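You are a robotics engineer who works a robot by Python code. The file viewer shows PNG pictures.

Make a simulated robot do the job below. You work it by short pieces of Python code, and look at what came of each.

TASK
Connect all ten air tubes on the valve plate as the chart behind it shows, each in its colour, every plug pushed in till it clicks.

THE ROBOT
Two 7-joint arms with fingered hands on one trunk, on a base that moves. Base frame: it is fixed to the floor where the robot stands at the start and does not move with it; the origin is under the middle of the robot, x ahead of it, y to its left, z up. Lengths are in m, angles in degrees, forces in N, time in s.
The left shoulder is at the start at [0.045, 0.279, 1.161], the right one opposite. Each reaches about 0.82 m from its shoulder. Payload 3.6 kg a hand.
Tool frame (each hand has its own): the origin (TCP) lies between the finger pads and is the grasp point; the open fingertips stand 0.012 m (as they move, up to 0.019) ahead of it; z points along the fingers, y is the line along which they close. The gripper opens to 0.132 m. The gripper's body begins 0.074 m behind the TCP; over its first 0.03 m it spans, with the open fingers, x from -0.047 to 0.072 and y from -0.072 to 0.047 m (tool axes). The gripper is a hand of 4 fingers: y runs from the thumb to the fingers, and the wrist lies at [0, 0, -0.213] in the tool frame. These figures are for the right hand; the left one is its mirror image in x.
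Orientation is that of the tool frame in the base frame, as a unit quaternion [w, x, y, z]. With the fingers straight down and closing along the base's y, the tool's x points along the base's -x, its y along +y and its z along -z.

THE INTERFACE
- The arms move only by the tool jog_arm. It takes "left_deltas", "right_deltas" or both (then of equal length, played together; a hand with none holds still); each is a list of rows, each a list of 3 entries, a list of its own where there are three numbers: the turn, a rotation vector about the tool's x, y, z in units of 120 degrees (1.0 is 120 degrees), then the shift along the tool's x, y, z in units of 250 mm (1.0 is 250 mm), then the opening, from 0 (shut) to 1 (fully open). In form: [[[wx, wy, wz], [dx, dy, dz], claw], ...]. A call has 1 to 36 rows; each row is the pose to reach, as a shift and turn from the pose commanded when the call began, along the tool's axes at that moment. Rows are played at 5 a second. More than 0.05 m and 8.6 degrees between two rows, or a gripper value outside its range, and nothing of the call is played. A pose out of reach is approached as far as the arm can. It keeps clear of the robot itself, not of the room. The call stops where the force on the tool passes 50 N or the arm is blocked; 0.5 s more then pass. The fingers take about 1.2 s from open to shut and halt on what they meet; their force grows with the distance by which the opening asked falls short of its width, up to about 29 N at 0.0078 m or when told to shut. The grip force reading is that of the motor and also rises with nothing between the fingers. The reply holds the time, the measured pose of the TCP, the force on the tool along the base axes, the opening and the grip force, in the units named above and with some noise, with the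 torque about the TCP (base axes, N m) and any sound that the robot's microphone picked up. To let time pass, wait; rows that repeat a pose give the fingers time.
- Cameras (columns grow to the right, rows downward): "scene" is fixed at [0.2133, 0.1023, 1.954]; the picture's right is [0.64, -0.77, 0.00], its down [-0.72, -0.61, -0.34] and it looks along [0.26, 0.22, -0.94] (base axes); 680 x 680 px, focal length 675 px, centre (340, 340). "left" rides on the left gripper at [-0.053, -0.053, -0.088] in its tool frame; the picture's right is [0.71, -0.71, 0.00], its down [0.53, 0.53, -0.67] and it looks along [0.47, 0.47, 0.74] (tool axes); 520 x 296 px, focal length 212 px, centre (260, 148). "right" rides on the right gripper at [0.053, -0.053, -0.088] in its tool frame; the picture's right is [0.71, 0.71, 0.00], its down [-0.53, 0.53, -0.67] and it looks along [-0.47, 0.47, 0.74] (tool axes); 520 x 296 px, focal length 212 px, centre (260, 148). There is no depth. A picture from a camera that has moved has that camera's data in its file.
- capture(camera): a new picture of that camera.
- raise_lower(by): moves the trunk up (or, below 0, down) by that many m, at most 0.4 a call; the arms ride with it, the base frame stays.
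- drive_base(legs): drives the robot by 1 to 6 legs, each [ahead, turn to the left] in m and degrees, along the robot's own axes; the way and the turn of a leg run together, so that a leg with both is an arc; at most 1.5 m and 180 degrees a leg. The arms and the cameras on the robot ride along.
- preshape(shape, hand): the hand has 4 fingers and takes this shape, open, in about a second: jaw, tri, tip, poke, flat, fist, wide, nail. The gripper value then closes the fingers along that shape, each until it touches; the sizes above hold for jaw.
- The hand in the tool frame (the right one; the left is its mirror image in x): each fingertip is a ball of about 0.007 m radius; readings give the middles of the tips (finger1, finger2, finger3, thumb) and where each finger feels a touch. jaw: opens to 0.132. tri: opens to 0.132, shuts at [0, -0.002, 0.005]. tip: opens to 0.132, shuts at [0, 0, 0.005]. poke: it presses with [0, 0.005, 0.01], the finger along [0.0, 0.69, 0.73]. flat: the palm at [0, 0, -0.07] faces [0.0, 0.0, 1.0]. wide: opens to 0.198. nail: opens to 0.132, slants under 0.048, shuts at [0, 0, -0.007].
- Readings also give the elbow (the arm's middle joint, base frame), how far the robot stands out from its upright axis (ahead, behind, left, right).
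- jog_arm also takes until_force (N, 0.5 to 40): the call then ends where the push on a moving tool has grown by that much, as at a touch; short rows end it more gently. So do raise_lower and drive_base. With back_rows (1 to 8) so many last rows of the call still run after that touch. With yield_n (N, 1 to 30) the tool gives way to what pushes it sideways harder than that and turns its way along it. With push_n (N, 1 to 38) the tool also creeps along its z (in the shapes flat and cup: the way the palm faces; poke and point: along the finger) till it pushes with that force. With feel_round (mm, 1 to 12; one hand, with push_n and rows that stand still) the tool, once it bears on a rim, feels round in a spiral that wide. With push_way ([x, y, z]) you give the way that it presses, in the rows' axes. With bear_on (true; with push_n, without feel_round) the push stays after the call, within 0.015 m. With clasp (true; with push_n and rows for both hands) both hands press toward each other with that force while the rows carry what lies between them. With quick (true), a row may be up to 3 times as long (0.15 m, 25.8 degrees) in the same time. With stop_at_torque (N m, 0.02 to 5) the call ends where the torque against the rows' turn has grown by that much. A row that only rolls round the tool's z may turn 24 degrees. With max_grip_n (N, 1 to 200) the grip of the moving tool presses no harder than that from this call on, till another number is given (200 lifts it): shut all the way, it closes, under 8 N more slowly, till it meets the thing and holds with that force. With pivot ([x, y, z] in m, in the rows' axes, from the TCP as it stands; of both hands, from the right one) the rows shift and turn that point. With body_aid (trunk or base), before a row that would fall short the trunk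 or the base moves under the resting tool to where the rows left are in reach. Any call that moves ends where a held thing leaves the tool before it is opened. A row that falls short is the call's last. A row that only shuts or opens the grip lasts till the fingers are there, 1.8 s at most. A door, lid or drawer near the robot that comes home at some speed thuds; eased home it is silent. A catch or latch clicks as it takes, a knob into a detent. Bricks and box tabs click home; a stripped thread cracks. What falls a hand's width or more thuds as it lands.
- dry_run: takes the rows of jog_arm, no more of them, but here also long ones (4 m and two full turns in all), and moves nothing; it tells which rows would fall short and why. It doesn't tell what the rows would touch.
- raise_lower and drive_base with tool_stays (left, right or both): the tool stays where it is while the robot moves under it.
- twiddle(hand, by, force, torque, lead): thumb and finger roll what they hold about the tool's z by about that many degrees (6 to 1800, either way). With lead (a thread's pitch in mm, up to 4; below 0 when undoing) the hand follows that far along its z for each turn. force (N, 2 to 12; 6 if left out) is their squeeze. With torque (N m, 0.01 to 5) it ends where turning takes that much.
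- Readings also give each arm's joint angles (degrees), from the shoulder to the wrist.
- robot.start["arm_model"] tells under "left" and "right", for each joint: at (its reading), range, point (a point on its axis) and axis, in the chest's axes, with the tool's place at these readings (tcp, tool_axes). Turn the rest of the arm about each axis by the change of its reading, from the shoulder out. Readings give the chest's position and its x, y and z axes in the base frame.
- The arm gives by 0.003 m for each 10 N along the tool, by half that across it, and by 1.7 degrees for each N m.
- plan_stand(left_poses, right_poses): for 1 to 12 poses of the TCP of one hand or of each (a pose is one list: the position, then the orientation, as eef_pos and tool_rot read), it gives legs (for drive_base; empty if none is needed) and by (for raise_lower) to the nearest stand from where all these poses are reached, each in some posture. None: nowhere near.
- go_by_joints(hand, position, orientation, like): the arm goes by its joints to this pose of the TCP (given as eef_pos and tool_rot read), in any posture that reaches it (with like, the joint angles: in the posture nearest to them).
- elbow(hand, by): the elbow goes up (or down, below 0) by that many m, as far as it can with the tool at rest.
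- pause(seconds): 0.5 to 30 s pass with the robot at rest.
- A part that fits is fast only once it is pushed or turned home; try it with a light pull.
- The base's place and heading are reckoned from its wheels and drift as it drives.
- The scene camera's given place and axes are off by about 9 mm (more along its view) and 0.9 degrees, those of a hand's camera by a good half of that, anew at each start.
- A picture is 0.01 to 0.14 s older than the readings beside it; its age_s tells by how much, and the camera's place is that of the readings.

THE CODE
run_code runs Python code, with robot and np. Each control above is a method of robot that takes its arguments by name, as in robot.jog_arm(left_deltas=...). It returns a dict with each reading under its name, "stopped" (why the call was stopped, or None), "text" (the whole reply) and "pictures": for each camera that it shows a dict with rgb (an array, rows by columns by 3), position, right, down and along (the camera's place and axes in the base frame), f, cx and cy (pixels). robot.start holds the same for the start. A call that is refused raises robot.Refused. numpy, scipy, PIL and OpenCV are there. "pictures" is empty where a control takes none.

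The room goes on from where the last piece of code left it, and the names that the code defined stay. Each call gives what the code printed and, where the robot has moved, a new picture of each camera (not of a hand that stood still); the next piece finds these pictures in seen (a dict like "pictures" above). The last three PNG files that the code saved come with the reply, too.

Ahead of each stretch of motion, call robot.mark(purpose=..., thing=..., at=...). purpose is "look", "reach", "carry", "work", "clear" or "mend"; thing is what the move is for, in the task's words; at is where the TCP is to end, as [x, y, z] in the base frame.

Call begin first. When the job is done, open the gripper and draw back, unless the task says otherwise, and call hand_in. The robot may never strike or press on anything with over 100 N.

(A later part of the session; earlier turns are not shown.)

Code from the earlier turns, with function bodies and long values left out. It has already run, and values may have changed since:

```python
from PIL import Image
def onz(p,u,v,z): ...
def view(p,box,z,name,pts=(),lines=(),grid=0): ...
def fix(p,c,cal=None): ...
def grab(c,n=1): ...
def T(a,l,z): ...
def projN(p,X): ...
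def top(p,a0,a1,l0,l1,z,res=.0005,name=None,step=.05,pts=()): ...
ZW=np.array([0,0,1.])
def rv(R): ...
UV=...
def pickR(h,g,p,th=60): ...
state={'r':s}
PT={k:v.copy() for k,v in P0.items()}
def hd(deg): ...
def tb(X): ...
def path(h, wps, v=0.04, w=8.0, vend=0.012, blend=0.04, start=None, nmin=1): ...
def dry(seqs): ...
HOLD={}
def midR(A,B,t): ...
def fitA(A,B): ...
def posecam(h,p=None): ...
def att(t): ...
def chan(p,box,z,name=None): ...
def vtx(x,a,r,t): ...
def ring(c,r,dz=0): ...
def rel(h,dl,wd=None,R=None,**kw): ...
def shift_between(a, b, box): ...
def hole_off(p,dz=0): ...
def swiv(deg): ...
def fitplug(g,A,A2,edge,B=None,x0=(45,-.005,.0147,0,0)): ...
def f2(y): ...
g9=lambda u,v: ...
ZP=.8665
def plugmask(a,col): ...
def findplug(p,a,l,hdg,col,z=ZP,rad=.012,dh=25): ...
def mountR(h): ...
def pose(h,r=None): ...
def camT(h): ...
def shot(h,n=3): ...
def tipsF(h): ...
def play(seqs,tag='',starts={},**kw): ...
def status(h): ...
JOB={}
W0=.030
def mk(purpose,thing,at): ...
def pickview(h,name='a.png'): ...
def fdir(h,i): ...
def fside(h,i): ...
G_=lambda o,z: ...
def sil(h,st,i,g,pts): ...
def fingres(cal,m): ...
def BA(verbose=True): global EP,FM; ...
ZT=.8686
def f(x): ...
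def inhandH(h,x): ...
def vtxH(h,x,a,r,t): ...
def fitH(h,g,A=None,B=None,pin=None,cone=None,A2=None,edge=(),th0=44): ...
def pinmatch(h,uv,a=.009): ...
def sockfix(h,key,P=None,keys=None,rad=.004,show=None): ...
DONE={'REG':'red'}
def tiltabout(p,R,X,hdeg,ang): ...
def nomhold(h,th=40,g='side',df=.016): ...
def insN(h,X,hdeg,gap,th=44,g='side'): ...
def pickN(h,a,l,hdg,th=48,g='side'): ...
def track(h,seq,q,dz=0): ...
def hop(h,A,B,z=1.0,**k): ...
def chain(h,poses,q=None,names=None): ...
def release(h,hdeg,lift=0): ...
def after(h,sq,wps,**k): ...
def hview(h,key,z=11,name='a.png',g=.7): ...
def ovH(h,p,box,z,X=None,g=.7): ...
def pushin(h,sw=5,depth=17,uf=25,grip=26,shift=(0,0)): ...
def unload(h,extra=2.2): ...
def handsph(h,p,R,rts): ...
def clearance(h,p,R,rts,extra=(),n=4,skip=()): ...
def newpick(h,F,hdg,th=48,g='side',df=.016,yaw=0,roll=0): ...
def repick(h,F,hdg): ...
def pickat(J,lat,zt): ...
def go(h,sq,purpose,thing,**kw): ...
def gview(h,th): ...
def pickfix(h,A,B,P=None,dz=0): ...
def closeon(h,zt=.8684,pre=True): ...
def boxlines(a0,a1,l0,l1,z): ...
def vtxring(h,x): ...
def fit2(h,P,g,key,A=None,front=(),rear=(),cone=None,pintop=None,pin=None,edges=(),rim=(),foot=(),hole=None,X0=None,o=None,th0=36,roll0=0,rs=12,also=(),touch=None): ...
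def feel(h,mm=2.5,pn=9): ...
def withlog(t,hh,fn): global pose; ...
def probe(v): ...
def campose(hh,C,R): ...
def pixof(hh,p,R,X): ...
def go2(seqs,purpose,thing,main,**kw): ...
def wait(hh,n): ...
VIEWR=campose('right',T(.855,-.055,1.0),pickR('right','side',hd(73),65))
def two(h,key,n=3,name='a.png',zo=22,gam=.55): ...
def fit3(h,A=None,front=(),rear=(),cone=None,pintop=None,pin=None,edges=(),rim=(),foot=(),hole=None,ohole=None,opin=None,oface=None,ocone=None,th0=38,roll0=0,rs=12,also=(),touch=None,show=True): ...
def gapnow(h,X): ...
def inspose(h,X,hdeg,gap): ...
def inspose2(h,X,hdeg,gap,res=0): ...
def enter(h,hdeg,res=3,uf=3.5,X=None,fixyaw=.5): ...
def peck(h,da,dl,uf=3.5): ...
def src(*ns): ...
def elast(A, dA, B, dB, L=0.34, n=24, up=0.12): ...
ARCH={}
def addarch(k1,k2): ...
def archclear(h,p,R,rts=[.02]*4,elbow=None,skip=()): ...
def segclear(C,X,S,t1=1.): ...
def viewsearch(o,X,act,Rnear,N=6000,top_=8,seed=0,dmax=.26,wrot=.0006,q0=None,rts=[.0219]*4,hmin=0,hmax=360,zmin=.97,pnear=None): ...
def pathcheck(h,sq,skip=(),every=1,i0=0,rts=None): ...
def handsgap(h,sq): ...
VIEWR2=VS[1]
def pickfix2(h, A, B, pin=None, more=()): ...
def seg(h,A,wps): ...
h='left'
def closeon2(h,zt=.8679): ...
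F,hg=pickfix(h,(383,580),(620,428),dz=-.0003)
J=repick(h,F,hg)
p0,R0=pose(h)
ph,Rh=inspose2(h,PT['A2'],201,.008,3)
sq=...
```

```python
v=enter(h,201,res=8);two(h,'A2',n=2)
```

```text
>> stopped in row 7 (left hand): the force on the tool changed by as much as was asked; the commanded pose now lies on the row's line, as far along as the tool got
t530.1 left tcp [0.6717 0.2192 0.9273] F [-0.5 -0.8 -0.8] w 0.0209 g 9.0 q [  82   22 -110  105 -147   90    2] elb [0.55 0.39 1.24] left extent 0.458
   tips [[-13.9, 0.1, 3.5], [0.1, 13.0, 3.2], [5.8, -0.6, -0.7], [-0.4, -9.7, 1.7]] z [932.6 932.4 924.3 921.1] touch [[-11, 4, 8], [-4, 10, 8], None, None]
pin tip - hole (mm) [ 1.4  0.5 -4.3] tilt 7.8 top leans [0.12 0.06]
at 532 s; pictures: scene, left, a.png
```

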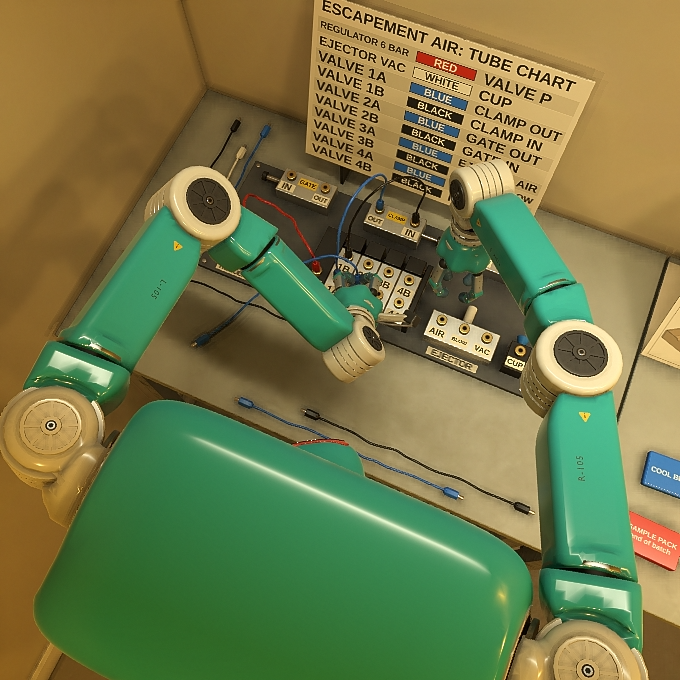

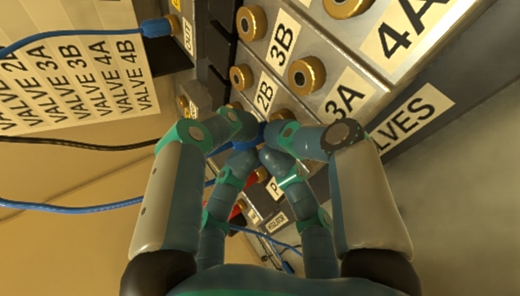

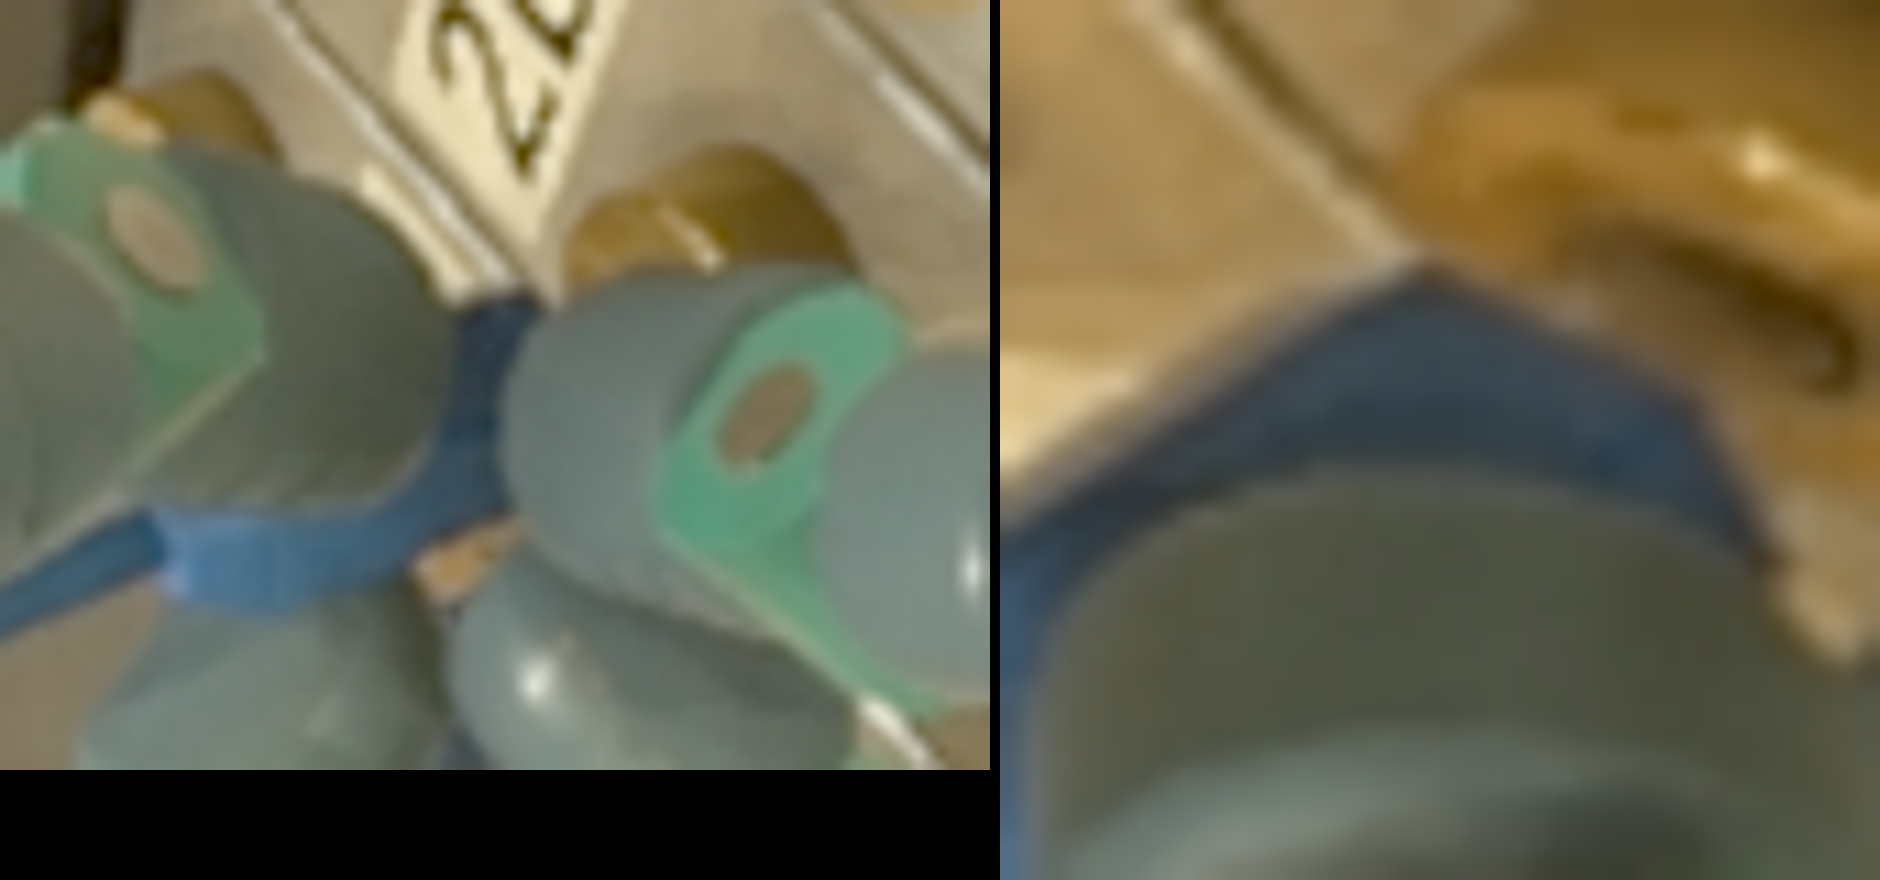

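```python
r=pushin(h,sw=4,depth=16.5)
if r.get('heard')=='snap':
    DONE['A2']='blue';r=unload(h);sc=fix(grab('scene',6),'scene');top(sc,.42,.92,.0,.62,.875,res=.0005,name='a.png')
    c_=tb(onz(sc,202,339,ZP));print(c_);F1,h1,v1=findplug(sc,c_[0],c_[1],160,'blue');Image.fromarray(v1).save('b.png')
```

```text
>> heard snap
t535.2 left tcp [0.6706 0.2178 0.9208] F [ 2.2  1.1 15.4] w 0.0199 g 25.8 q [  81   23 -110  104 -146   88    1] elb [0.55 0.39 1.24] left extent 0.461
   tips [[-12.7, 0.6, 3.2], [0.1, 13.0, 3.2], [0.9, 0.2, -2.8], [0.6, -7.1, 0.1]] z [925.6 925.5 922.4 916.7] touch [[-12, 4, 8], [-4, 11, 8], None, None]
pin tip - hole (mm) [ -0.6  -1.2 -11.3] tilt 10.5 top leans [0.16 0.08]
t536.3 left tcp [0.6698 0.2187 0.9217] F [ 2.7 -0.9 -1.4] w 0.0199 g 26.4 q [  82   24 -109  104 -145   87    1] elb [0.55 0.4  1.24] left extent 0.463
   tips [[-12.7, 0.6, 3.2], [0.1, 13.0, 3.2], [0.9, 0.2, -2.8], [0.6, -7.1, 0.1]] z [926.2 926.2 923.3 917.6] touch [[-12, 4, 8], [-4, 11, 8], None, None]
[0.4987 0.4386 0.8665]
plug face [0.4885 0.4432 0.8665] heading 148.0 fit 0.78
at 538 s; pictures: scene, left, a.png, b.png
```

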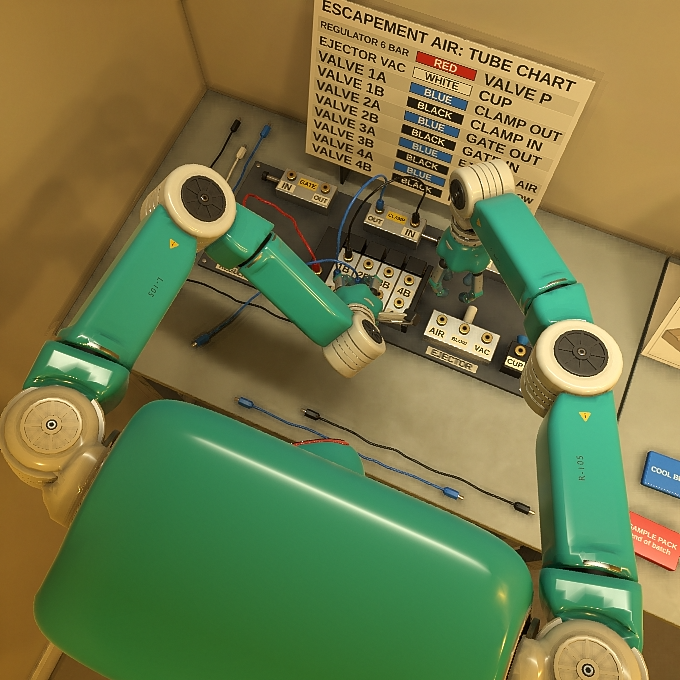

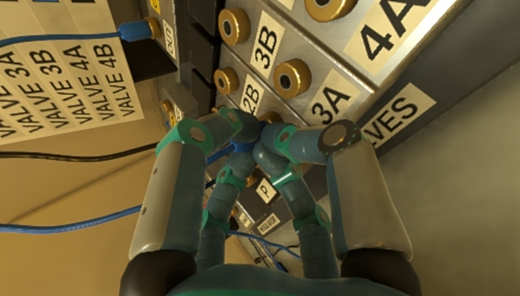

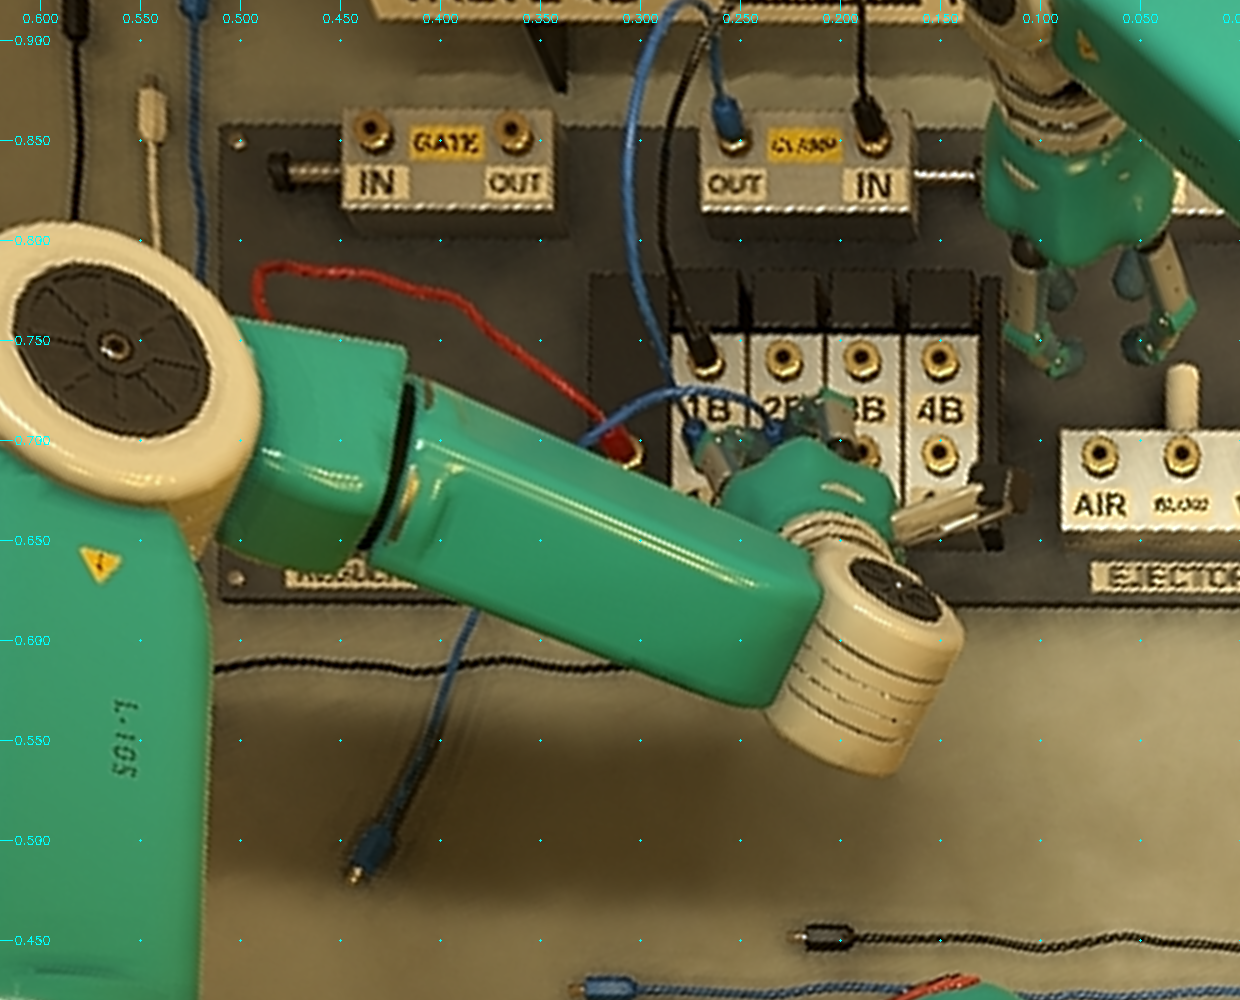

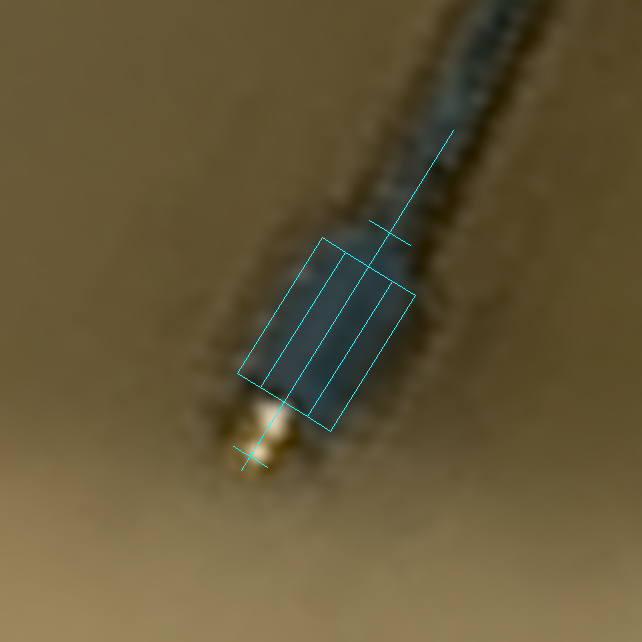

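```python
X=ARCH['REG','P'].copy();X0=elast(PT['REG']+[0,0,.0237],ZW,PT['P']+[0,0,.0237],ZW);hgt=(X0[:,2]-X0[0,2])/(X0[:,2].max()-X0[0,2]);ARCH['REG','P']=X0+hgt[:,None]**1.5*T(.013,.035,-.008)
view(sc,(150,100,500,380),4,'a.png',lines=[projN(sc,X)[0] for X in ARCH.values()])
HL=HOLD['left'];HOLD['left']=nomhold('left',36)
for k in('GO','GI'):
  q=np.array([85,24,-112,73,-141,39,-37.])
  for hh in(220,200,180,160,145,130,115,100,85):
    p,R=inspose2('left',PT[k],hh,-.011,9);Q,E,EL,M=track('left',[(p,R,0)]*5,q);q=Q[-1]
    print(k,hh,clearance('left',p,R,[.013,.013,.004,.006],skip=(k,),n=2),archclear('left',p,R,[.013,.013,.004,.006],T(*EL[-1]))[:2],Q[-1].round().astype(int),E[-1].round(3),EL[-1].round(2))
HOLD['left']=HL
```

```text
code196:1: RuntimeWarning: invalid value encountered in power
  X=ARCH['REG','P'].copy();X0=elast(PT['REG']+[0,0,.0237],ZW,PT['P']+[0,0,.0237],ZW);hgt=(X0[:,2]-X0[0,2])/(X0[:,2].max()-X0[0,2]);ARCH['REG','P']=X0+hgt[:,None]**1.5*T(.013,.035,-.008)
code4:17: RuntimeWarning: invalid value encountered in cast
  P=((np.array(L)-[x0,y0])*z).round().astype(np.int32); cv2.polylines(a,[P],False,(0,255,255),1)
Traceback (most recent call last):
  File "code196", line 8, in <module>
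    print(k,hh,clearance('left',p,R,[.013,.013,.004,.006],skip=(k,),n=2),archclear('left',p,R,[.013,.013,.004,.006],T(*EL[-1]))[:2],Q[-1].round().astype(int),E[-1].round(3),EL[-1].round(2))
                                                                         ~~~~~~~~~^^^^^^^^^^^^^^^^^^^^^^^^^^^^^^^^^^^^^^^^^^^^^
  File "code156", line 20, in archclear
    XX=np.vstack([X,(X[1:]+X[:-1])/2]);D=np.linalg.norm(C[:,None]-XX[None],axis=2)-r_[:,None]-.002;i,j=np.unravel_index(D.argmin(),D.shape);out.append(('-'.join(k),round(float(D[i,j]*1000)),S[i][0]))
                                                                                                                                                                    ~~~~~^^^^^^^^^^^^^^^^^^^^
ValueError: cannot convert float NaN to integer
at 538 s; pictures: a.png
```

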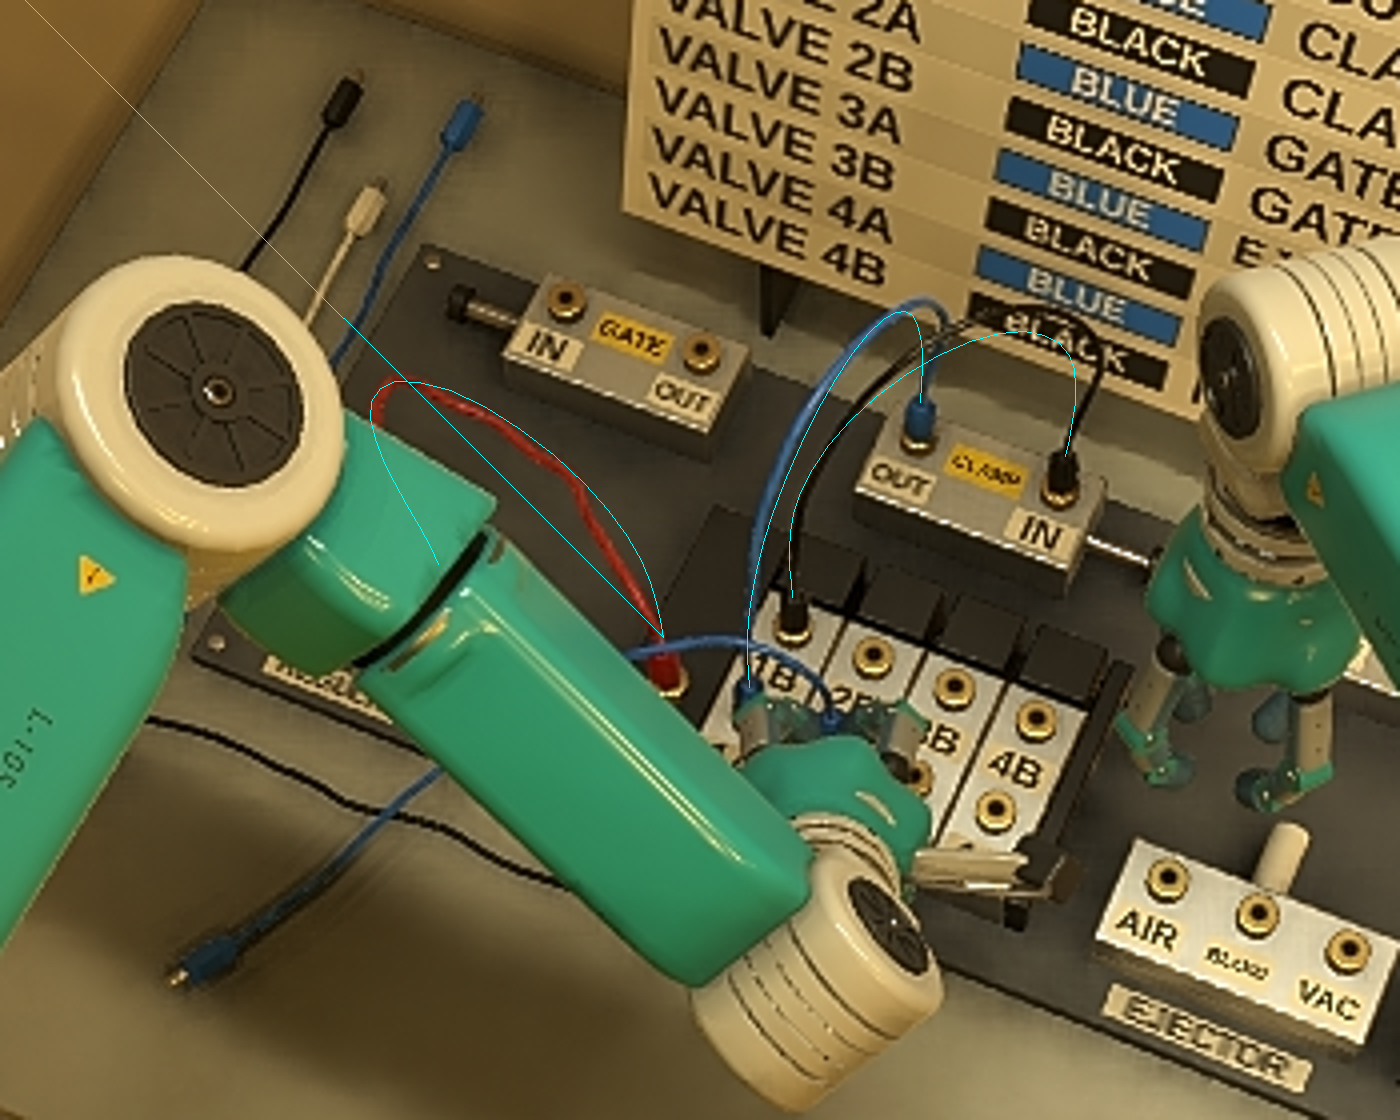

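```python
def lean(k,da,dl,dz=0):
    X0=elast(PT[k[0]]+[0,0,.0237],ZW,PT[k[1]]+[0,0,.0237],ZW);hg_=((X0[:,2]-X0[0,2])/(X0[:,2].max()-X0[0,2])).clip(0,1);ARCH[k]=X0+hg_[:,None]**1.5*T(da,dl,dz)
lean(('REG','P'),.012,.037,-.008);lean(('B1','CI'),.012,.003);lean(('A1','CO'),.006,-.003)
HOLD['left']=nomhold('left',36)
for k in('GO','GI'):
  q=np.array([85,24,-112,73,-141,39,-37.])
  for hh in(220,200,180,160,145,130,115,100,85):
    p,R=inspose2('left',PT[k],hh,-.011,9);Q,E,EL,M=track('left',[(p,R,0)]*5,q);q=Q[-1]
    print(k,hh,clearance('left',p,R,[.013,.013,.004,.006],skip=(k,),n=2),archclear('left',p,R,[.013,.013,.004,.006],T(*EL[-1]))[:2],Q[-1].round().astype(int),E[-1].round(3),EL[-1].round(2))
HOLD['left']=HL
```

```text
GO 220 [('gate', 6.5, 'f4.0.0'), ('valve', 25.8, 'f3.2.0')] [('A1-CO', -20, 'palm'), ('B1-CI', -8, 'palm')] [  83   27 -113   67 -127   65  -14] 0.0 [0.55 0.41 1.25]
GO 200 [('gate', 6.5, 'f4.0.0'), ('valve', 25.0, 'f4.2.0')] [('REG-P', 3, 'palm'), ('A1-CO', 15, 'palm')] [  83   36 -116   79 -141   52  -18] 0.0 [0.54 0.46 1.27]
GO 180 [('gate', 6.5, 'f4.0.0'), ('valve', 19.6, 'f4.2.0')] [('REG-P', -21, 'palm'), ('B1-CI', 13, 'cam')] [  82   44 -116   84 -153   37  -26] 0.0 [0.53 0.5  1.27]
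GO 160 [('gate', 6.5, 'f4.0.0'), ('valve', 28.2, 'f4.2.0')] [('REG-P', -30, 'palm'), ('B1-CI', 26, 'cam')] [  76   51 -108   81 -152   18  -52] 0.0 [0.51 0.54 1.26]
GO 145 [('gate', 6.5, 'f4.0.0'), ('GI', 19.4, 'f3.2.0')] [('REG-P', -9, 'palm'), ('B1-CI', 52, 'cam')] [  81   49 -120   73 -140   -3  -68] 0.0 [0.51 0.53 1.27]
GO 130 [('gate', 6.5, 'f4.0.0'), ('GI', 9.4, 'f3.2.0')] [('REG-P', 27, 'palm'), ('B1-CI', 80, 'cam')] [  81   45 -127   61 -153  -24  -60] 0.0 [0.52 0.51 1.27]
GO 115 [('gate', 6.5, 'f4.0.0'), ('GI', 6.9, 'f3.2.0')] [('REG-P', 37, 'cam'), ('A1-CO', 92, 'f1.1.0')] [  77   39 -127   40 -162  -47  -60] 0.0 [0.53 0.49 1.23]
GO 100 [('gate', 6.5, 'f4.0.0'), ('GI', 11.8, 'f3.2.0')] [('REG-P', 40, 'forearm'), ('A1-CO', 97, 'f1.0.5')] [  69   25 -129    6 -163  -76  -63] 0.02 [0.52 0.44 1.17]
GO 85 [('chart', -2.3, 'palm'), ('gate', 6.5, 'f4.0.0')] [('REG-P', 43, 'forearm'), ('A1-CO', 98, 'f2.0.2')] [  70   25 -134    6 -161  -86  -72] 0.062 [0.53 0.43 1.17]
GI 220 [('gate', 6.5, 'f4.0.0'), ('GO', 14.3, 'f4.2.0')] [('REG-P', -3, 'palm'), ('A1-CO', 23, 'palm')] [  82   36 -115   71 -130   60  -15] 0.0 [0.54 0.46 1.26]
GI 200 [('gate', 6.5, 'f4.0.0'), ('GO', 30.3, 'f4.1.5')] [('REG-P', -30, 'palm'), ('B1-CI', 67, 'cam')] [  82   44 -118   81 -144   46  -19] 0.0 [0.53 0.5  1.27]
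GI 180 [('gate', 6.5, 'f4.0.0'), ('plate', 40.0, 'f4.0.0')] [('REG-P', -21, 'palm'), ('B1-CI', 69, 'cam')] [  79   52 -116   83 -156   30  -29] 0.0 [0.51 0.54 1.27]
GI 160 [('gate', 6.5, 'f4.0.0'), ('plate', 40.0, 'f4.0.0')] [('REG-P', 15, 'palm'), ('B1-CI', 94, 'cam')] [  73   57 -108   77 -144    9  -63] 0.0 [0.48 0.57 1.26]
GI 145 [('gate', 6.5, 'f4.0.0'), ('plate', 40.0, 'f4.0.0')] [('REG-P', 28, 'cam'), ('B1-CI', 120, 'cam')] [  80   53 -125   68 -145  -13  -64] 0.0 [0.5  0.55 1.28]
GI 130 [('gate', 6.5, 'f4.0.0'), ('plate', 40.0, 'f4.0.0')] [('REG-P', 24, 'cam'), ('B1-CI', 148, 'cam')] [  78   48 -126   52 -157  -34  -59] 0.0 [0.51 0.53 1.25]
GI 115 [('gate', 6.5, 'f4.0.0'), ('plate', 40.0, 'f4.0.0')] [('REG-P', 39, 'cam'), ('A1-CO', 160, 'f1.1.0')] [  69   36 -126   18 -163  -63  -60] 0.0 [0.52 0.49 1.19]
GI 100 [('gate', 6.5, 'f4.0.0'), ('chart', 23.1, 'f2.0.8')] [('REG-P', 64, 'cam'), ('A1-CO', 165, 'f1.1.0')] [  67   31 -132    6 -160  -80  -67] 0.041 [0.52 0.47 1.17]
GI 85 [('gate', 6.5, 'f4.0.0'), ('chart', 13.8, 'f2.1.5')] [('REG-P', 80, 'forearm'), ('A1-CO', 167, 'f2.0.2')] [  68   30 -134    6 -160  -91  -76] 0.085 [0.52 0.46 1.17]
at 538 s; pictures: none, as the robot has not moved
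```

```python
HOLD['left']=nomhold('left',36);act=inspose2('left',PT['GO'],132,.008,4);HOLD['left']=HL
VS=viewsearch('right',PT['GO'],act,[pose('right')[1],VIEWR[1],VIEWR2[1],pickR('right','side',hd(90),48)],N=60000,hmin=240,hmax=285,dmax=.33,zmin=.96,pnear=pose('right')[0])
h='left';J=newpick(h,F1,h1+1,46);J['thing']='blue tube plug for GATE OUT';ph=pickat(J,.0155,ZT+.005);pL,RL=pose(h)
sqL=after(h,release(h,201),[(T(.585,.19,1.01),midR(RL,J['R'],.15),W0),(T(.52,.29,1.03),midR(RL,J['R'],.55),W0),(T(.485,.42,.97),midR(RL,J['R'],.95),W0),(ph+T(-.004,.002,.028),J['R'],W0),(ph,J['R'],W0)])
ARCH['A2','free']=elast(PT['A2']+[0,0,.0237],ZW,F1-hd(h1)*.0237,-hd(h1));view(sc,(150,100,500,380),3,'a.png',lines=[projN(sc,X)[0] for X in ARCH.values()])
pathcheck(h,sqL,skip=('A2',),i0=3);dry({h:sqL});print([(i,archclear(h,p,R)[0]) for i,(p,R,w) in enumerate(sqL)][::2])
```

```text
0 cost 0.194 az 258 el 37 d 0.242 rot 4 [39. 33.] tcp [0.755 0.198 0.951] z [ 0.33  0.16 -0.93] ('B3', 26.2, 'f2.0.0') ('B1-CI', 21, 'f3.2.0') [  81   -2  -79   44 -112   61   33] [ 0.52 -0.07  1.21]
1 cost 0.216 az 261 el 36 d 0.248 rot 8 [61. 80.] tcp [0.768 0.195 0.953] z [ 0.36  0.14 -0.92] ('coil', 28.3, 'f2.0.0') ('B1-CI', 19, 'f3.2.0') [  82   -4  -79   39 -112   60   38] [ 0.52 -0.06  1.21]
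2 cost 0.219 az 257 el 31 d 0.291 rot 7 [28. 57.] tcp [0.742 0.154 0.961] z [ 0.32  0.17 -0.93] ('B4', 35.2, 'f2.0.0') ('B1-CI', 58, 'f4.2.0') [  78   10  -78   64 -116   65   47] [ 0.54 -0.14  1.21]
3 cost 0.227 az 259 el 28 d 0.289 rot 19 [49. 37.] tcp [0.731 0.166 0.964] z [ 0.13  0.33 -0.93] ('B4', 40.9, 'f1.0.0') ('A1-CO', 53, 'f3.2.0') [ 77  11 -75  59 -98  61  42] [ 0.54 -0.14  1.21]
4 cost 0.228 az 262 el 38 d 0.252 rot 10 [92. 44.] tcp [0.77  0.198 0.963] z [ 0.36  0.26 -0.89] ('coil', 37.4, 'f2.0.0') ('B1-CI', 24, 'f3.2.0') [  80    2  -78   49 -112   55   31] [ 0.53 -0.09  1.21]
5 cost 0.228 az 262 el 34 d 0.264 rot 10 [69. 84.] tcp [0.772 0.18  0.954] z [ 0.39  0.19 -0.9 ] ('coil', 28.1, 'f2.0.0') ('B1-CI', 32, 'f4.2.0') [  79    3  -79   50 -117   58   42] [ 0.53 -0.1   1.21]
6 cost 0.229 az 261 el 41 d 0.265 rot 8 [52. 78.] tcp [0.768 0.182 0.976] z [ 0.34  0.05 -0.94] ('coil', 53.1, 'f2.0.0') ('B1-CI', 24, 'f4.2.5') [  85   -4  -79   39 -111   67   35] [ 0.52 -0.06  1.23]
7 cost 0.232 az 262 el 23 d 0.276 rot 38 [57. 49.] tcp [0.733 0.182 0.965] z [-0.09  0.45 -0.89] ('B4', 39.5, 'f1.0.0') ('B1-CI', 40, 'f3.2.0') [ 80   2 -74  33 -75  65  30] [ 0.53 -0.09  1.21]
1997 candidates {'chart': 74, 'B1': 9, 'A1-CO': 8, 'B1-CI': 19, 'CO': 3, 'CI': 2, 'A2': 3}
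left 22 rows; err 0.0000 margin 16 elbow l 0.38..0.55 [(5, 'A2-free', 'palm', 21), (6.4, 'table', 'f1.0.0', 21), (16, 'REG-P', 'palm', 21), (31.7, 'valve', 'f4.0.0', 3), (33, 'A1-CO', 'f2.1.0', 3), (36.1, 'A3', 'f4.0.0', 3)]
every row is in reach
left fingertips at the last pose, as now bent (base frame): [[0.348, 0.554, 0.88], [0.352, 0.571, 0.88], [0.348, 0.564, 0.892], [0.342, 0.56, 0.893]]
[(0, ('A2-free', 0, 'f2.2.0')), (2, ('A2-free', 3, 'f2.1.0')), (4, ('A2-free', 30, 'f2.0.0')), (6, ('A2-free', 68, 'f2.0.0')), (8, ('A2-free', 81, 'f2.0.5')), (10, ('A2-free', 84, 'f2.1.0')), (12, ('A2-free', 90, 'f2.1.0')), (14, ('A2-free', 79, 'f2.1.0')), (16, ('A2-free', 74, 'f2.2.0')), (18, ('REG-P', 39, 'palm')), (20, ('A2-free', 14, 'palm'))]
at 542 s; pictures: scene, a.png
```

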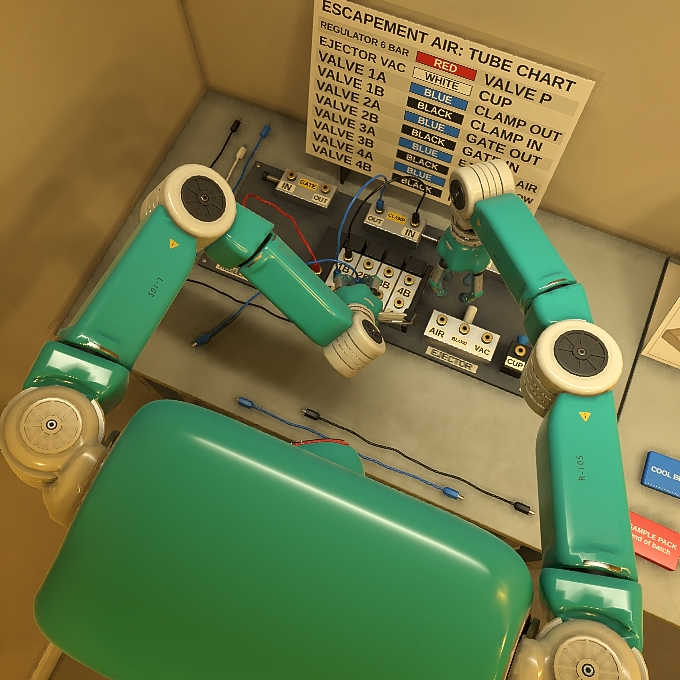

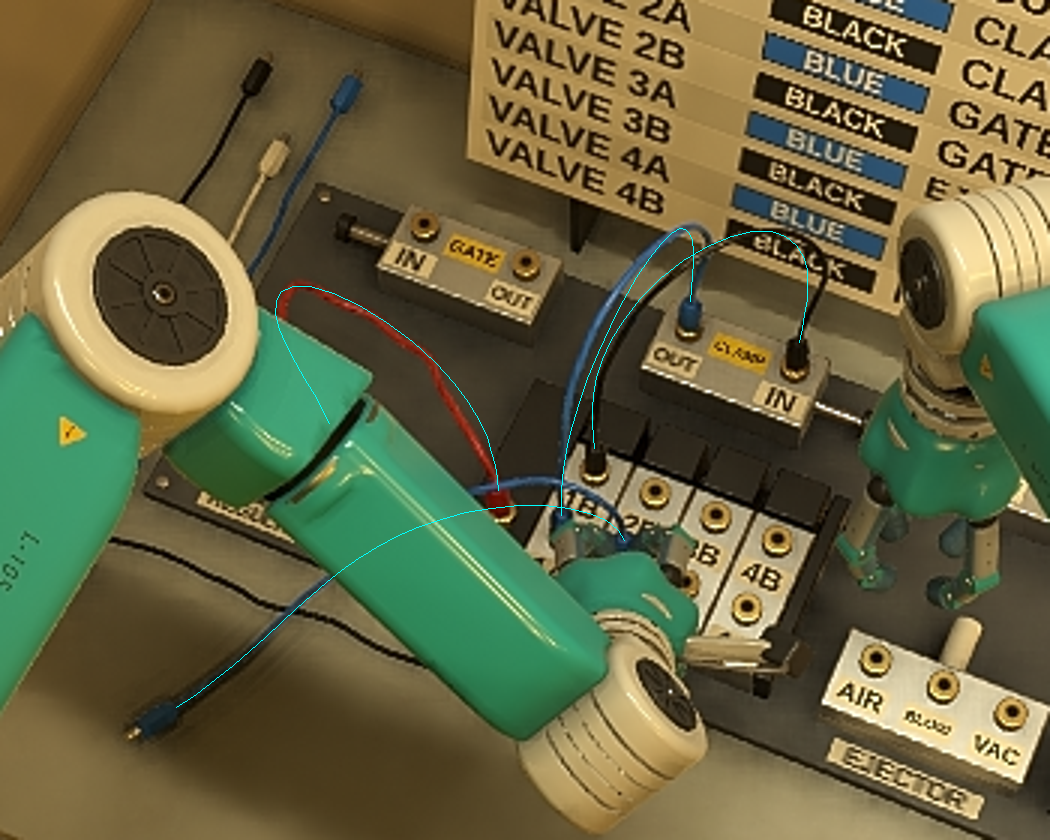

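```python
VIEWR4=VS[2];pR,RR=pose('right');sqR=wait('right',10)+path('right',[((pR+VIEWR4[0])/2+[0,0,.008],midR(RR,VIEWR4[1],.5),W0),(VIEWR4[0],VIEWR4[1],W0)]);pathcheck('right',sqR)
r=go2({'left':sqL,'right':sqR},'reach',J['thing'],'left',max_grip_n=7)
if r:pickview(h)
```

```text
right 18 rows; err 0.0000 margin 24 elbow l -0.14..-0.09 [(35.2, 'B4', 'f2.0.0', 17), (39.5, 'coil', 'f2.0.0', 17), (42.8, 'valve', 'f2.0.0', 17), (52.7, 'chart', 'cam', 0), (53, 'A2-free', 'f3.1.8', 17), (55.2, 'AIR', 'f3.0.0', 0)]
left rows 22 err 0.0 margins [67. 46. 35. 16. 20. 22. 59.] elbow l 0.377 0.546
right rows 22 err 0.0 margins [ 87.  26.  69.  28.  48.  24. 125.] elbow l -0.139 -0.09
hands apart 0.038
t549.1 left tcp [0.4957 0.4386 0.8896] F [ 0.3  0.1 -0.2] w 0.0294 g 0.0 q [  68   49 -102   92  -80   93 -111] elb [0.5  0.54 1.22] left extent 0.621
   tips [[-21.5, -0.4, 4.9], [0.8, 22.0, 5.4], [22.6, -0.2, 4.9], [-0.1, -22.2, 4.5]] z [875.5 875.  897.8 897.8] touch []
at 549 s; pictures: scene, right, left, a.png
```

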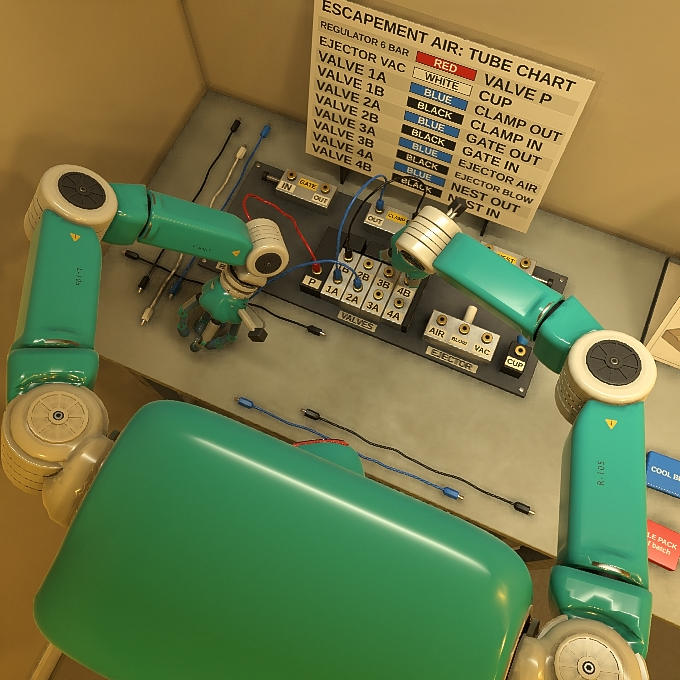

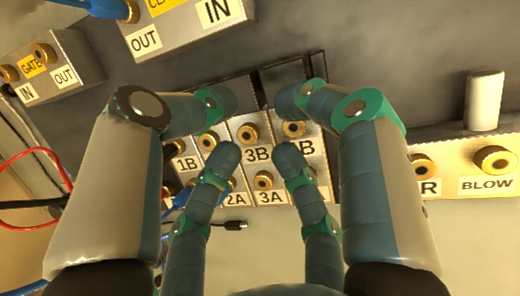

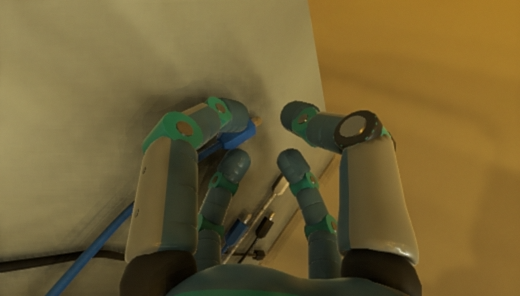

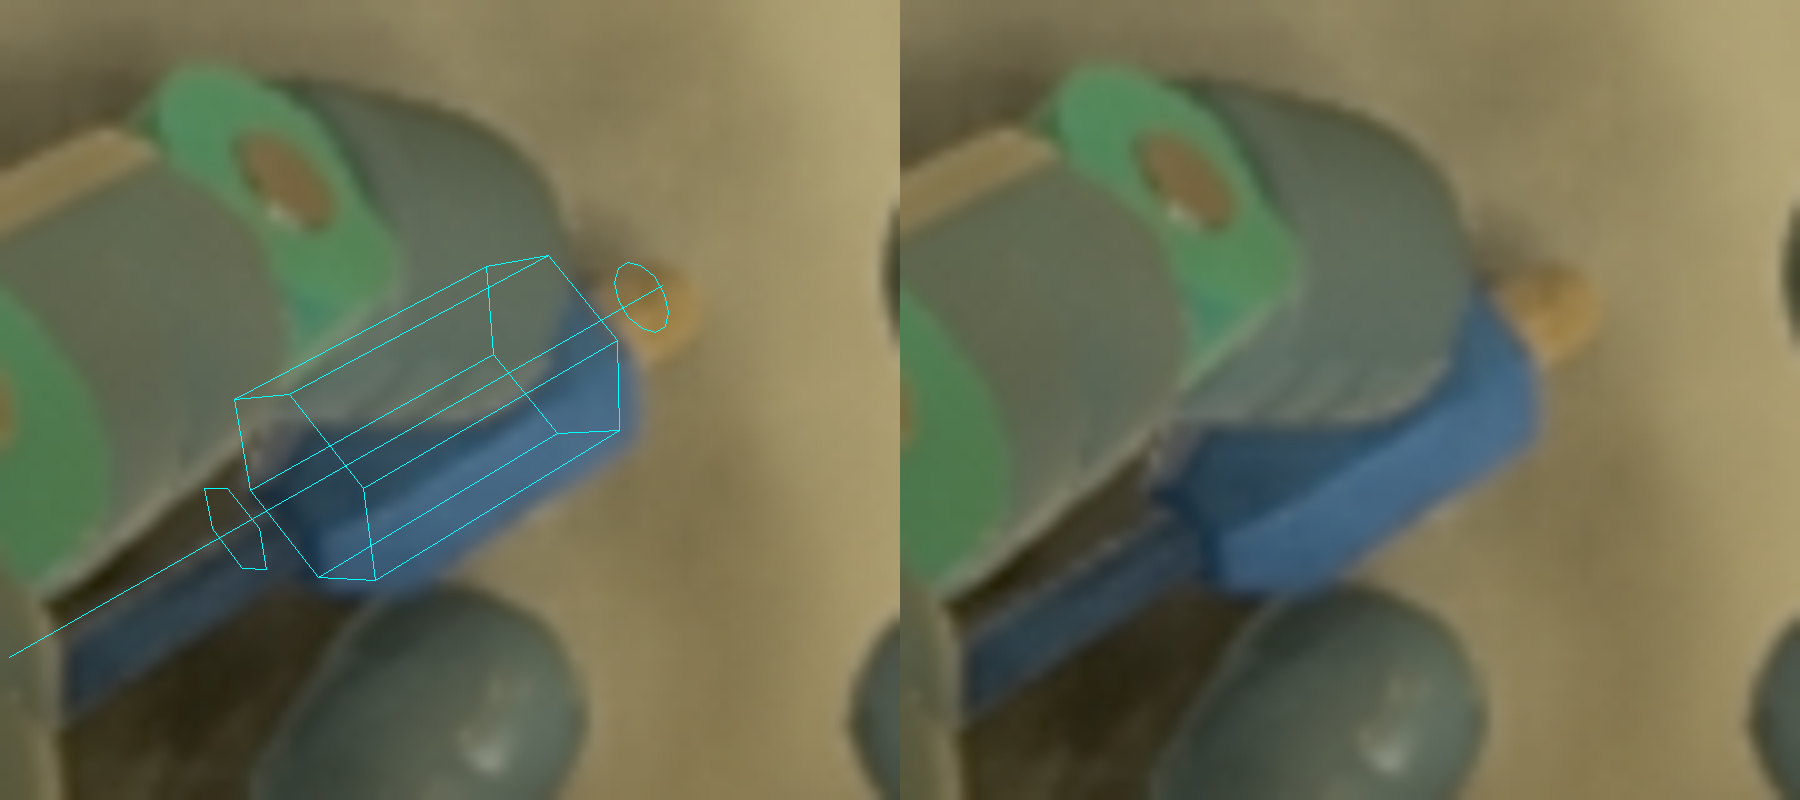

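```python
print(pickfix(h,(405,596),(635,445)));F,hg,tl=pickfix2(h,(405,596),(635,445),pin=(656,311),more=[(0,60,(634,358))])
sc=fix(grab('scene',4),'scene');Fs,hs,v=findplug(sc,.497,.438,148,'blue');Image.fromarray(v).save('b.png');print(tb(F),tb(J['F']));print(tb(pose(h)[0]-pickat(J,.0155,ZT+.005))*1000,np.degrees(rv(J['R'].T@pose(h)[1])))
```

```text
axial 1.3 far 2.0 yaw 1.5 [-0.1  0.   0.1 -0.   0. ]
(array([0.3354, 0.5697, 0.8665]), np.float64(150.5372416847899))
axial 1.4 far 2.1 yaw 1.2 tilt 0.8 roll -0.9 [ 0.1 -0.1 -0.  -0.2  0.1 -0.3 -0.1 -0.1  0.1 -0.1  0.2]
plug face [0.4893 0.4344 0.8665] heading 125.0 fit 0.13
[0.4883 0.4457 0.8665] [0.4885 0.4432 0.8665]
[-3.135   1.6035  1.3723] [ 0.1867 -0.0376  0.0389]
at 549 s; pictures: b.png
```

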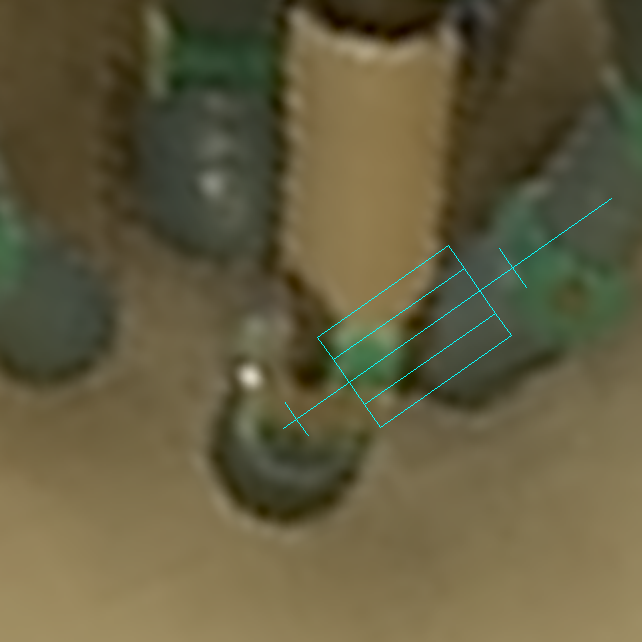

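```python
def settle(h):
    J=JOB[h];mk('reach',J['thing'],pickat(J,.0155,.868))
    r=play({h:[(pickat(J,.0155,z),J['R'],W0) for z in(.8725,.8705,.8691,.8679,.8667,.8655,.8645)]},until_force=1.6,max_grip_n=7);status(h)
    p0,R0=pose(h);J['ztouch']=(p0+R0@(-.0155*UV[h,'side']+[0,0,.005]))[2]+max(0,state['r'][h+'_wrist_force'][2])*.00022;print('tip z at touch %.4f'%J['ztouch']);pickview(h)
J=repick(h,F*.8+J['F']*.2,hg);settle(h)
```

```text
>> stopped in row 5 (left hand): the force on the tool changed by as much as was asked; the commanded pose now lies on the row's line, as far along as the tool got
t550.7 left tcp [0.5007 0.4373 0.8817] F [ 1.1 -0.2  2.3] w 0.0294 g 0.1 q [  68   48 -102   90  -80   93 -112] elb [0.5  0.54 1.21] left extent 0.617
   tips [[-21.5, 0.4, 5.3], [-0.1, 21.4, 5.4], [22.6, -0.2, 4.9], [-0.1, -22.2, 4.5]] z [866.9 866.9 889.8 889.9] touch [[-26, 4, 10], [-4, 26, 9], None, None]
tip z at touch 0.8676
at 551 s; pictures: scene, left, a.png
```

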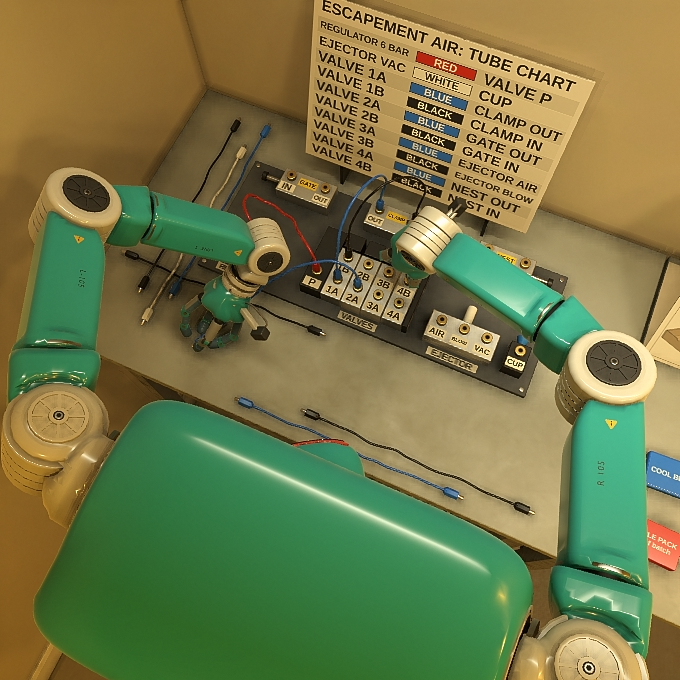

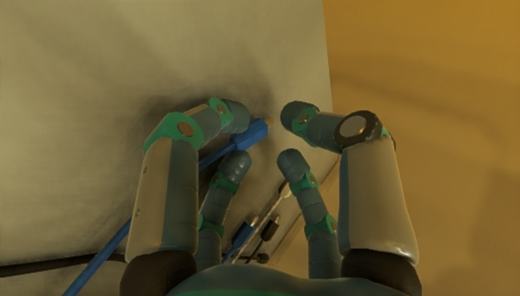

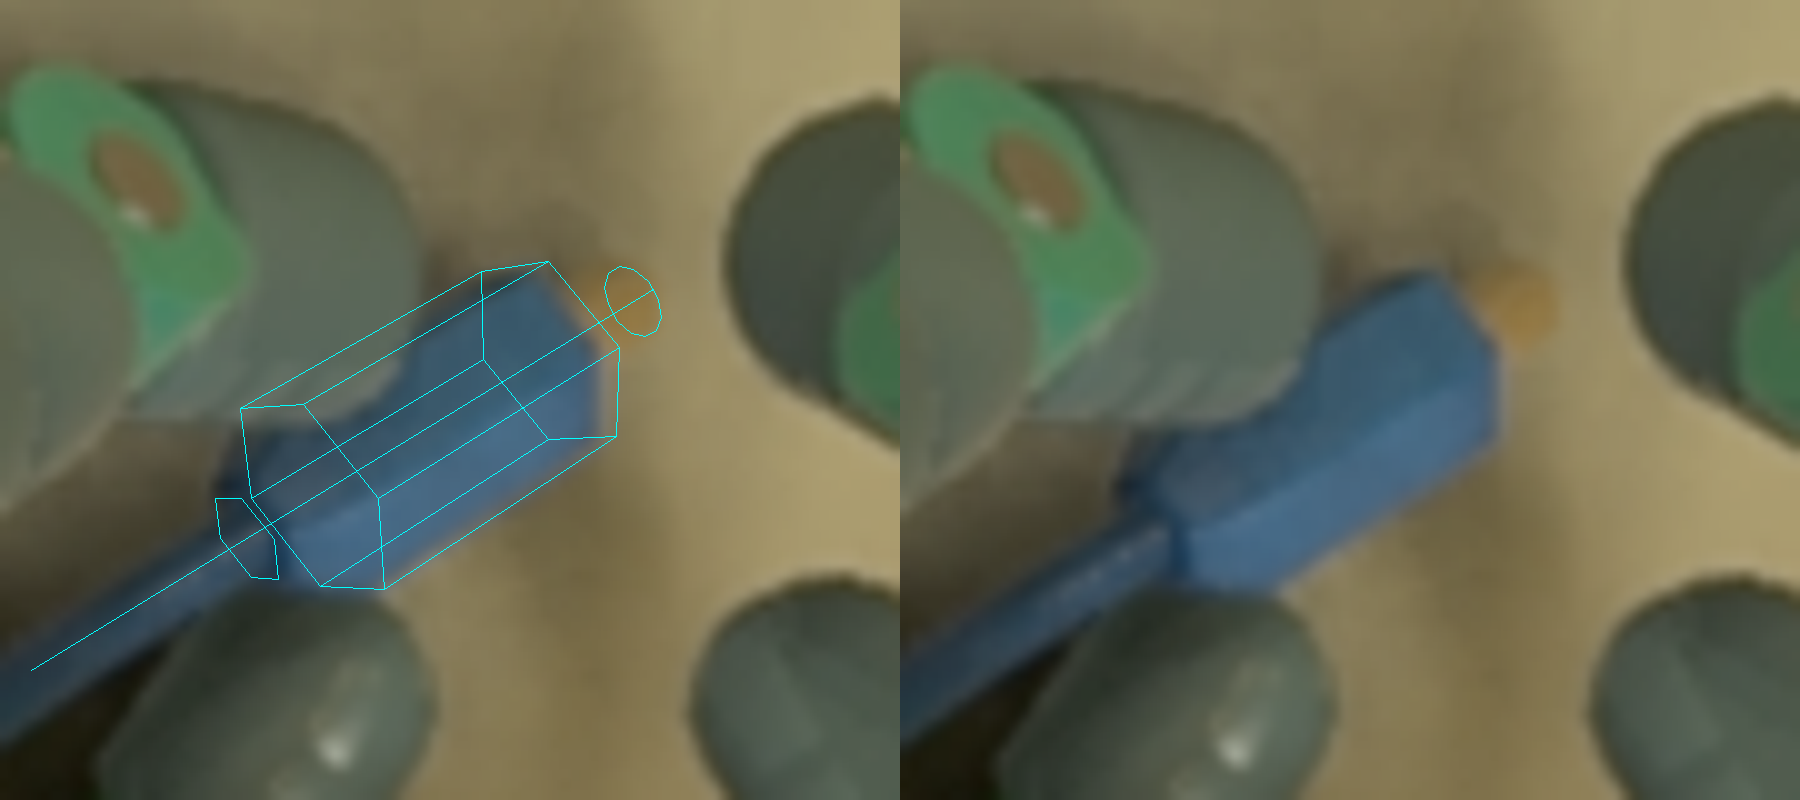

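```python
def closeon3(h):
    J=JOB[h];R=J['R'];zt=J['ztouch']+.0005
    q=[(pickat(J,.0150,zt+.0005),R,.026),(pickat(J,.0136,zt),R,.0205),(pickat(J,.0120,zt),R,.016),(pickat(J,.0106,zt),R,.0125)];q+=[(q[-1][0],R,0)]*2
    mk('reach',J['thing'],q[-1][0]);r=play({h:q},max_grip_n=7);status(h);gview(h,J['th']);return r
F,hg=pickfix(h,(372,595),(598,440));J=repick(h,F,hg);r=closeon3(h)
```

```text
axial -1.6 far -0.6 yaw 1.0 [-0.1  0.   0.2  0.   0. ]
Traceback (most recent call last):
  File "code202", line 5, in <module>
    F,hg=pickfix(h,(372,595),(598,440));J=repick(h,F,hg);r=closeon3(h)
                                                           ~~~~~~~~^^^
  File "code202", line 2, in closeon3
    J=JOB[h];R=J['R'];zt=J['ztouch']+.0005
                         ~^^^^^^^^^^
KeyError: 'ztouch'
at 551 s; pictures: none, as the robot has not moved
```

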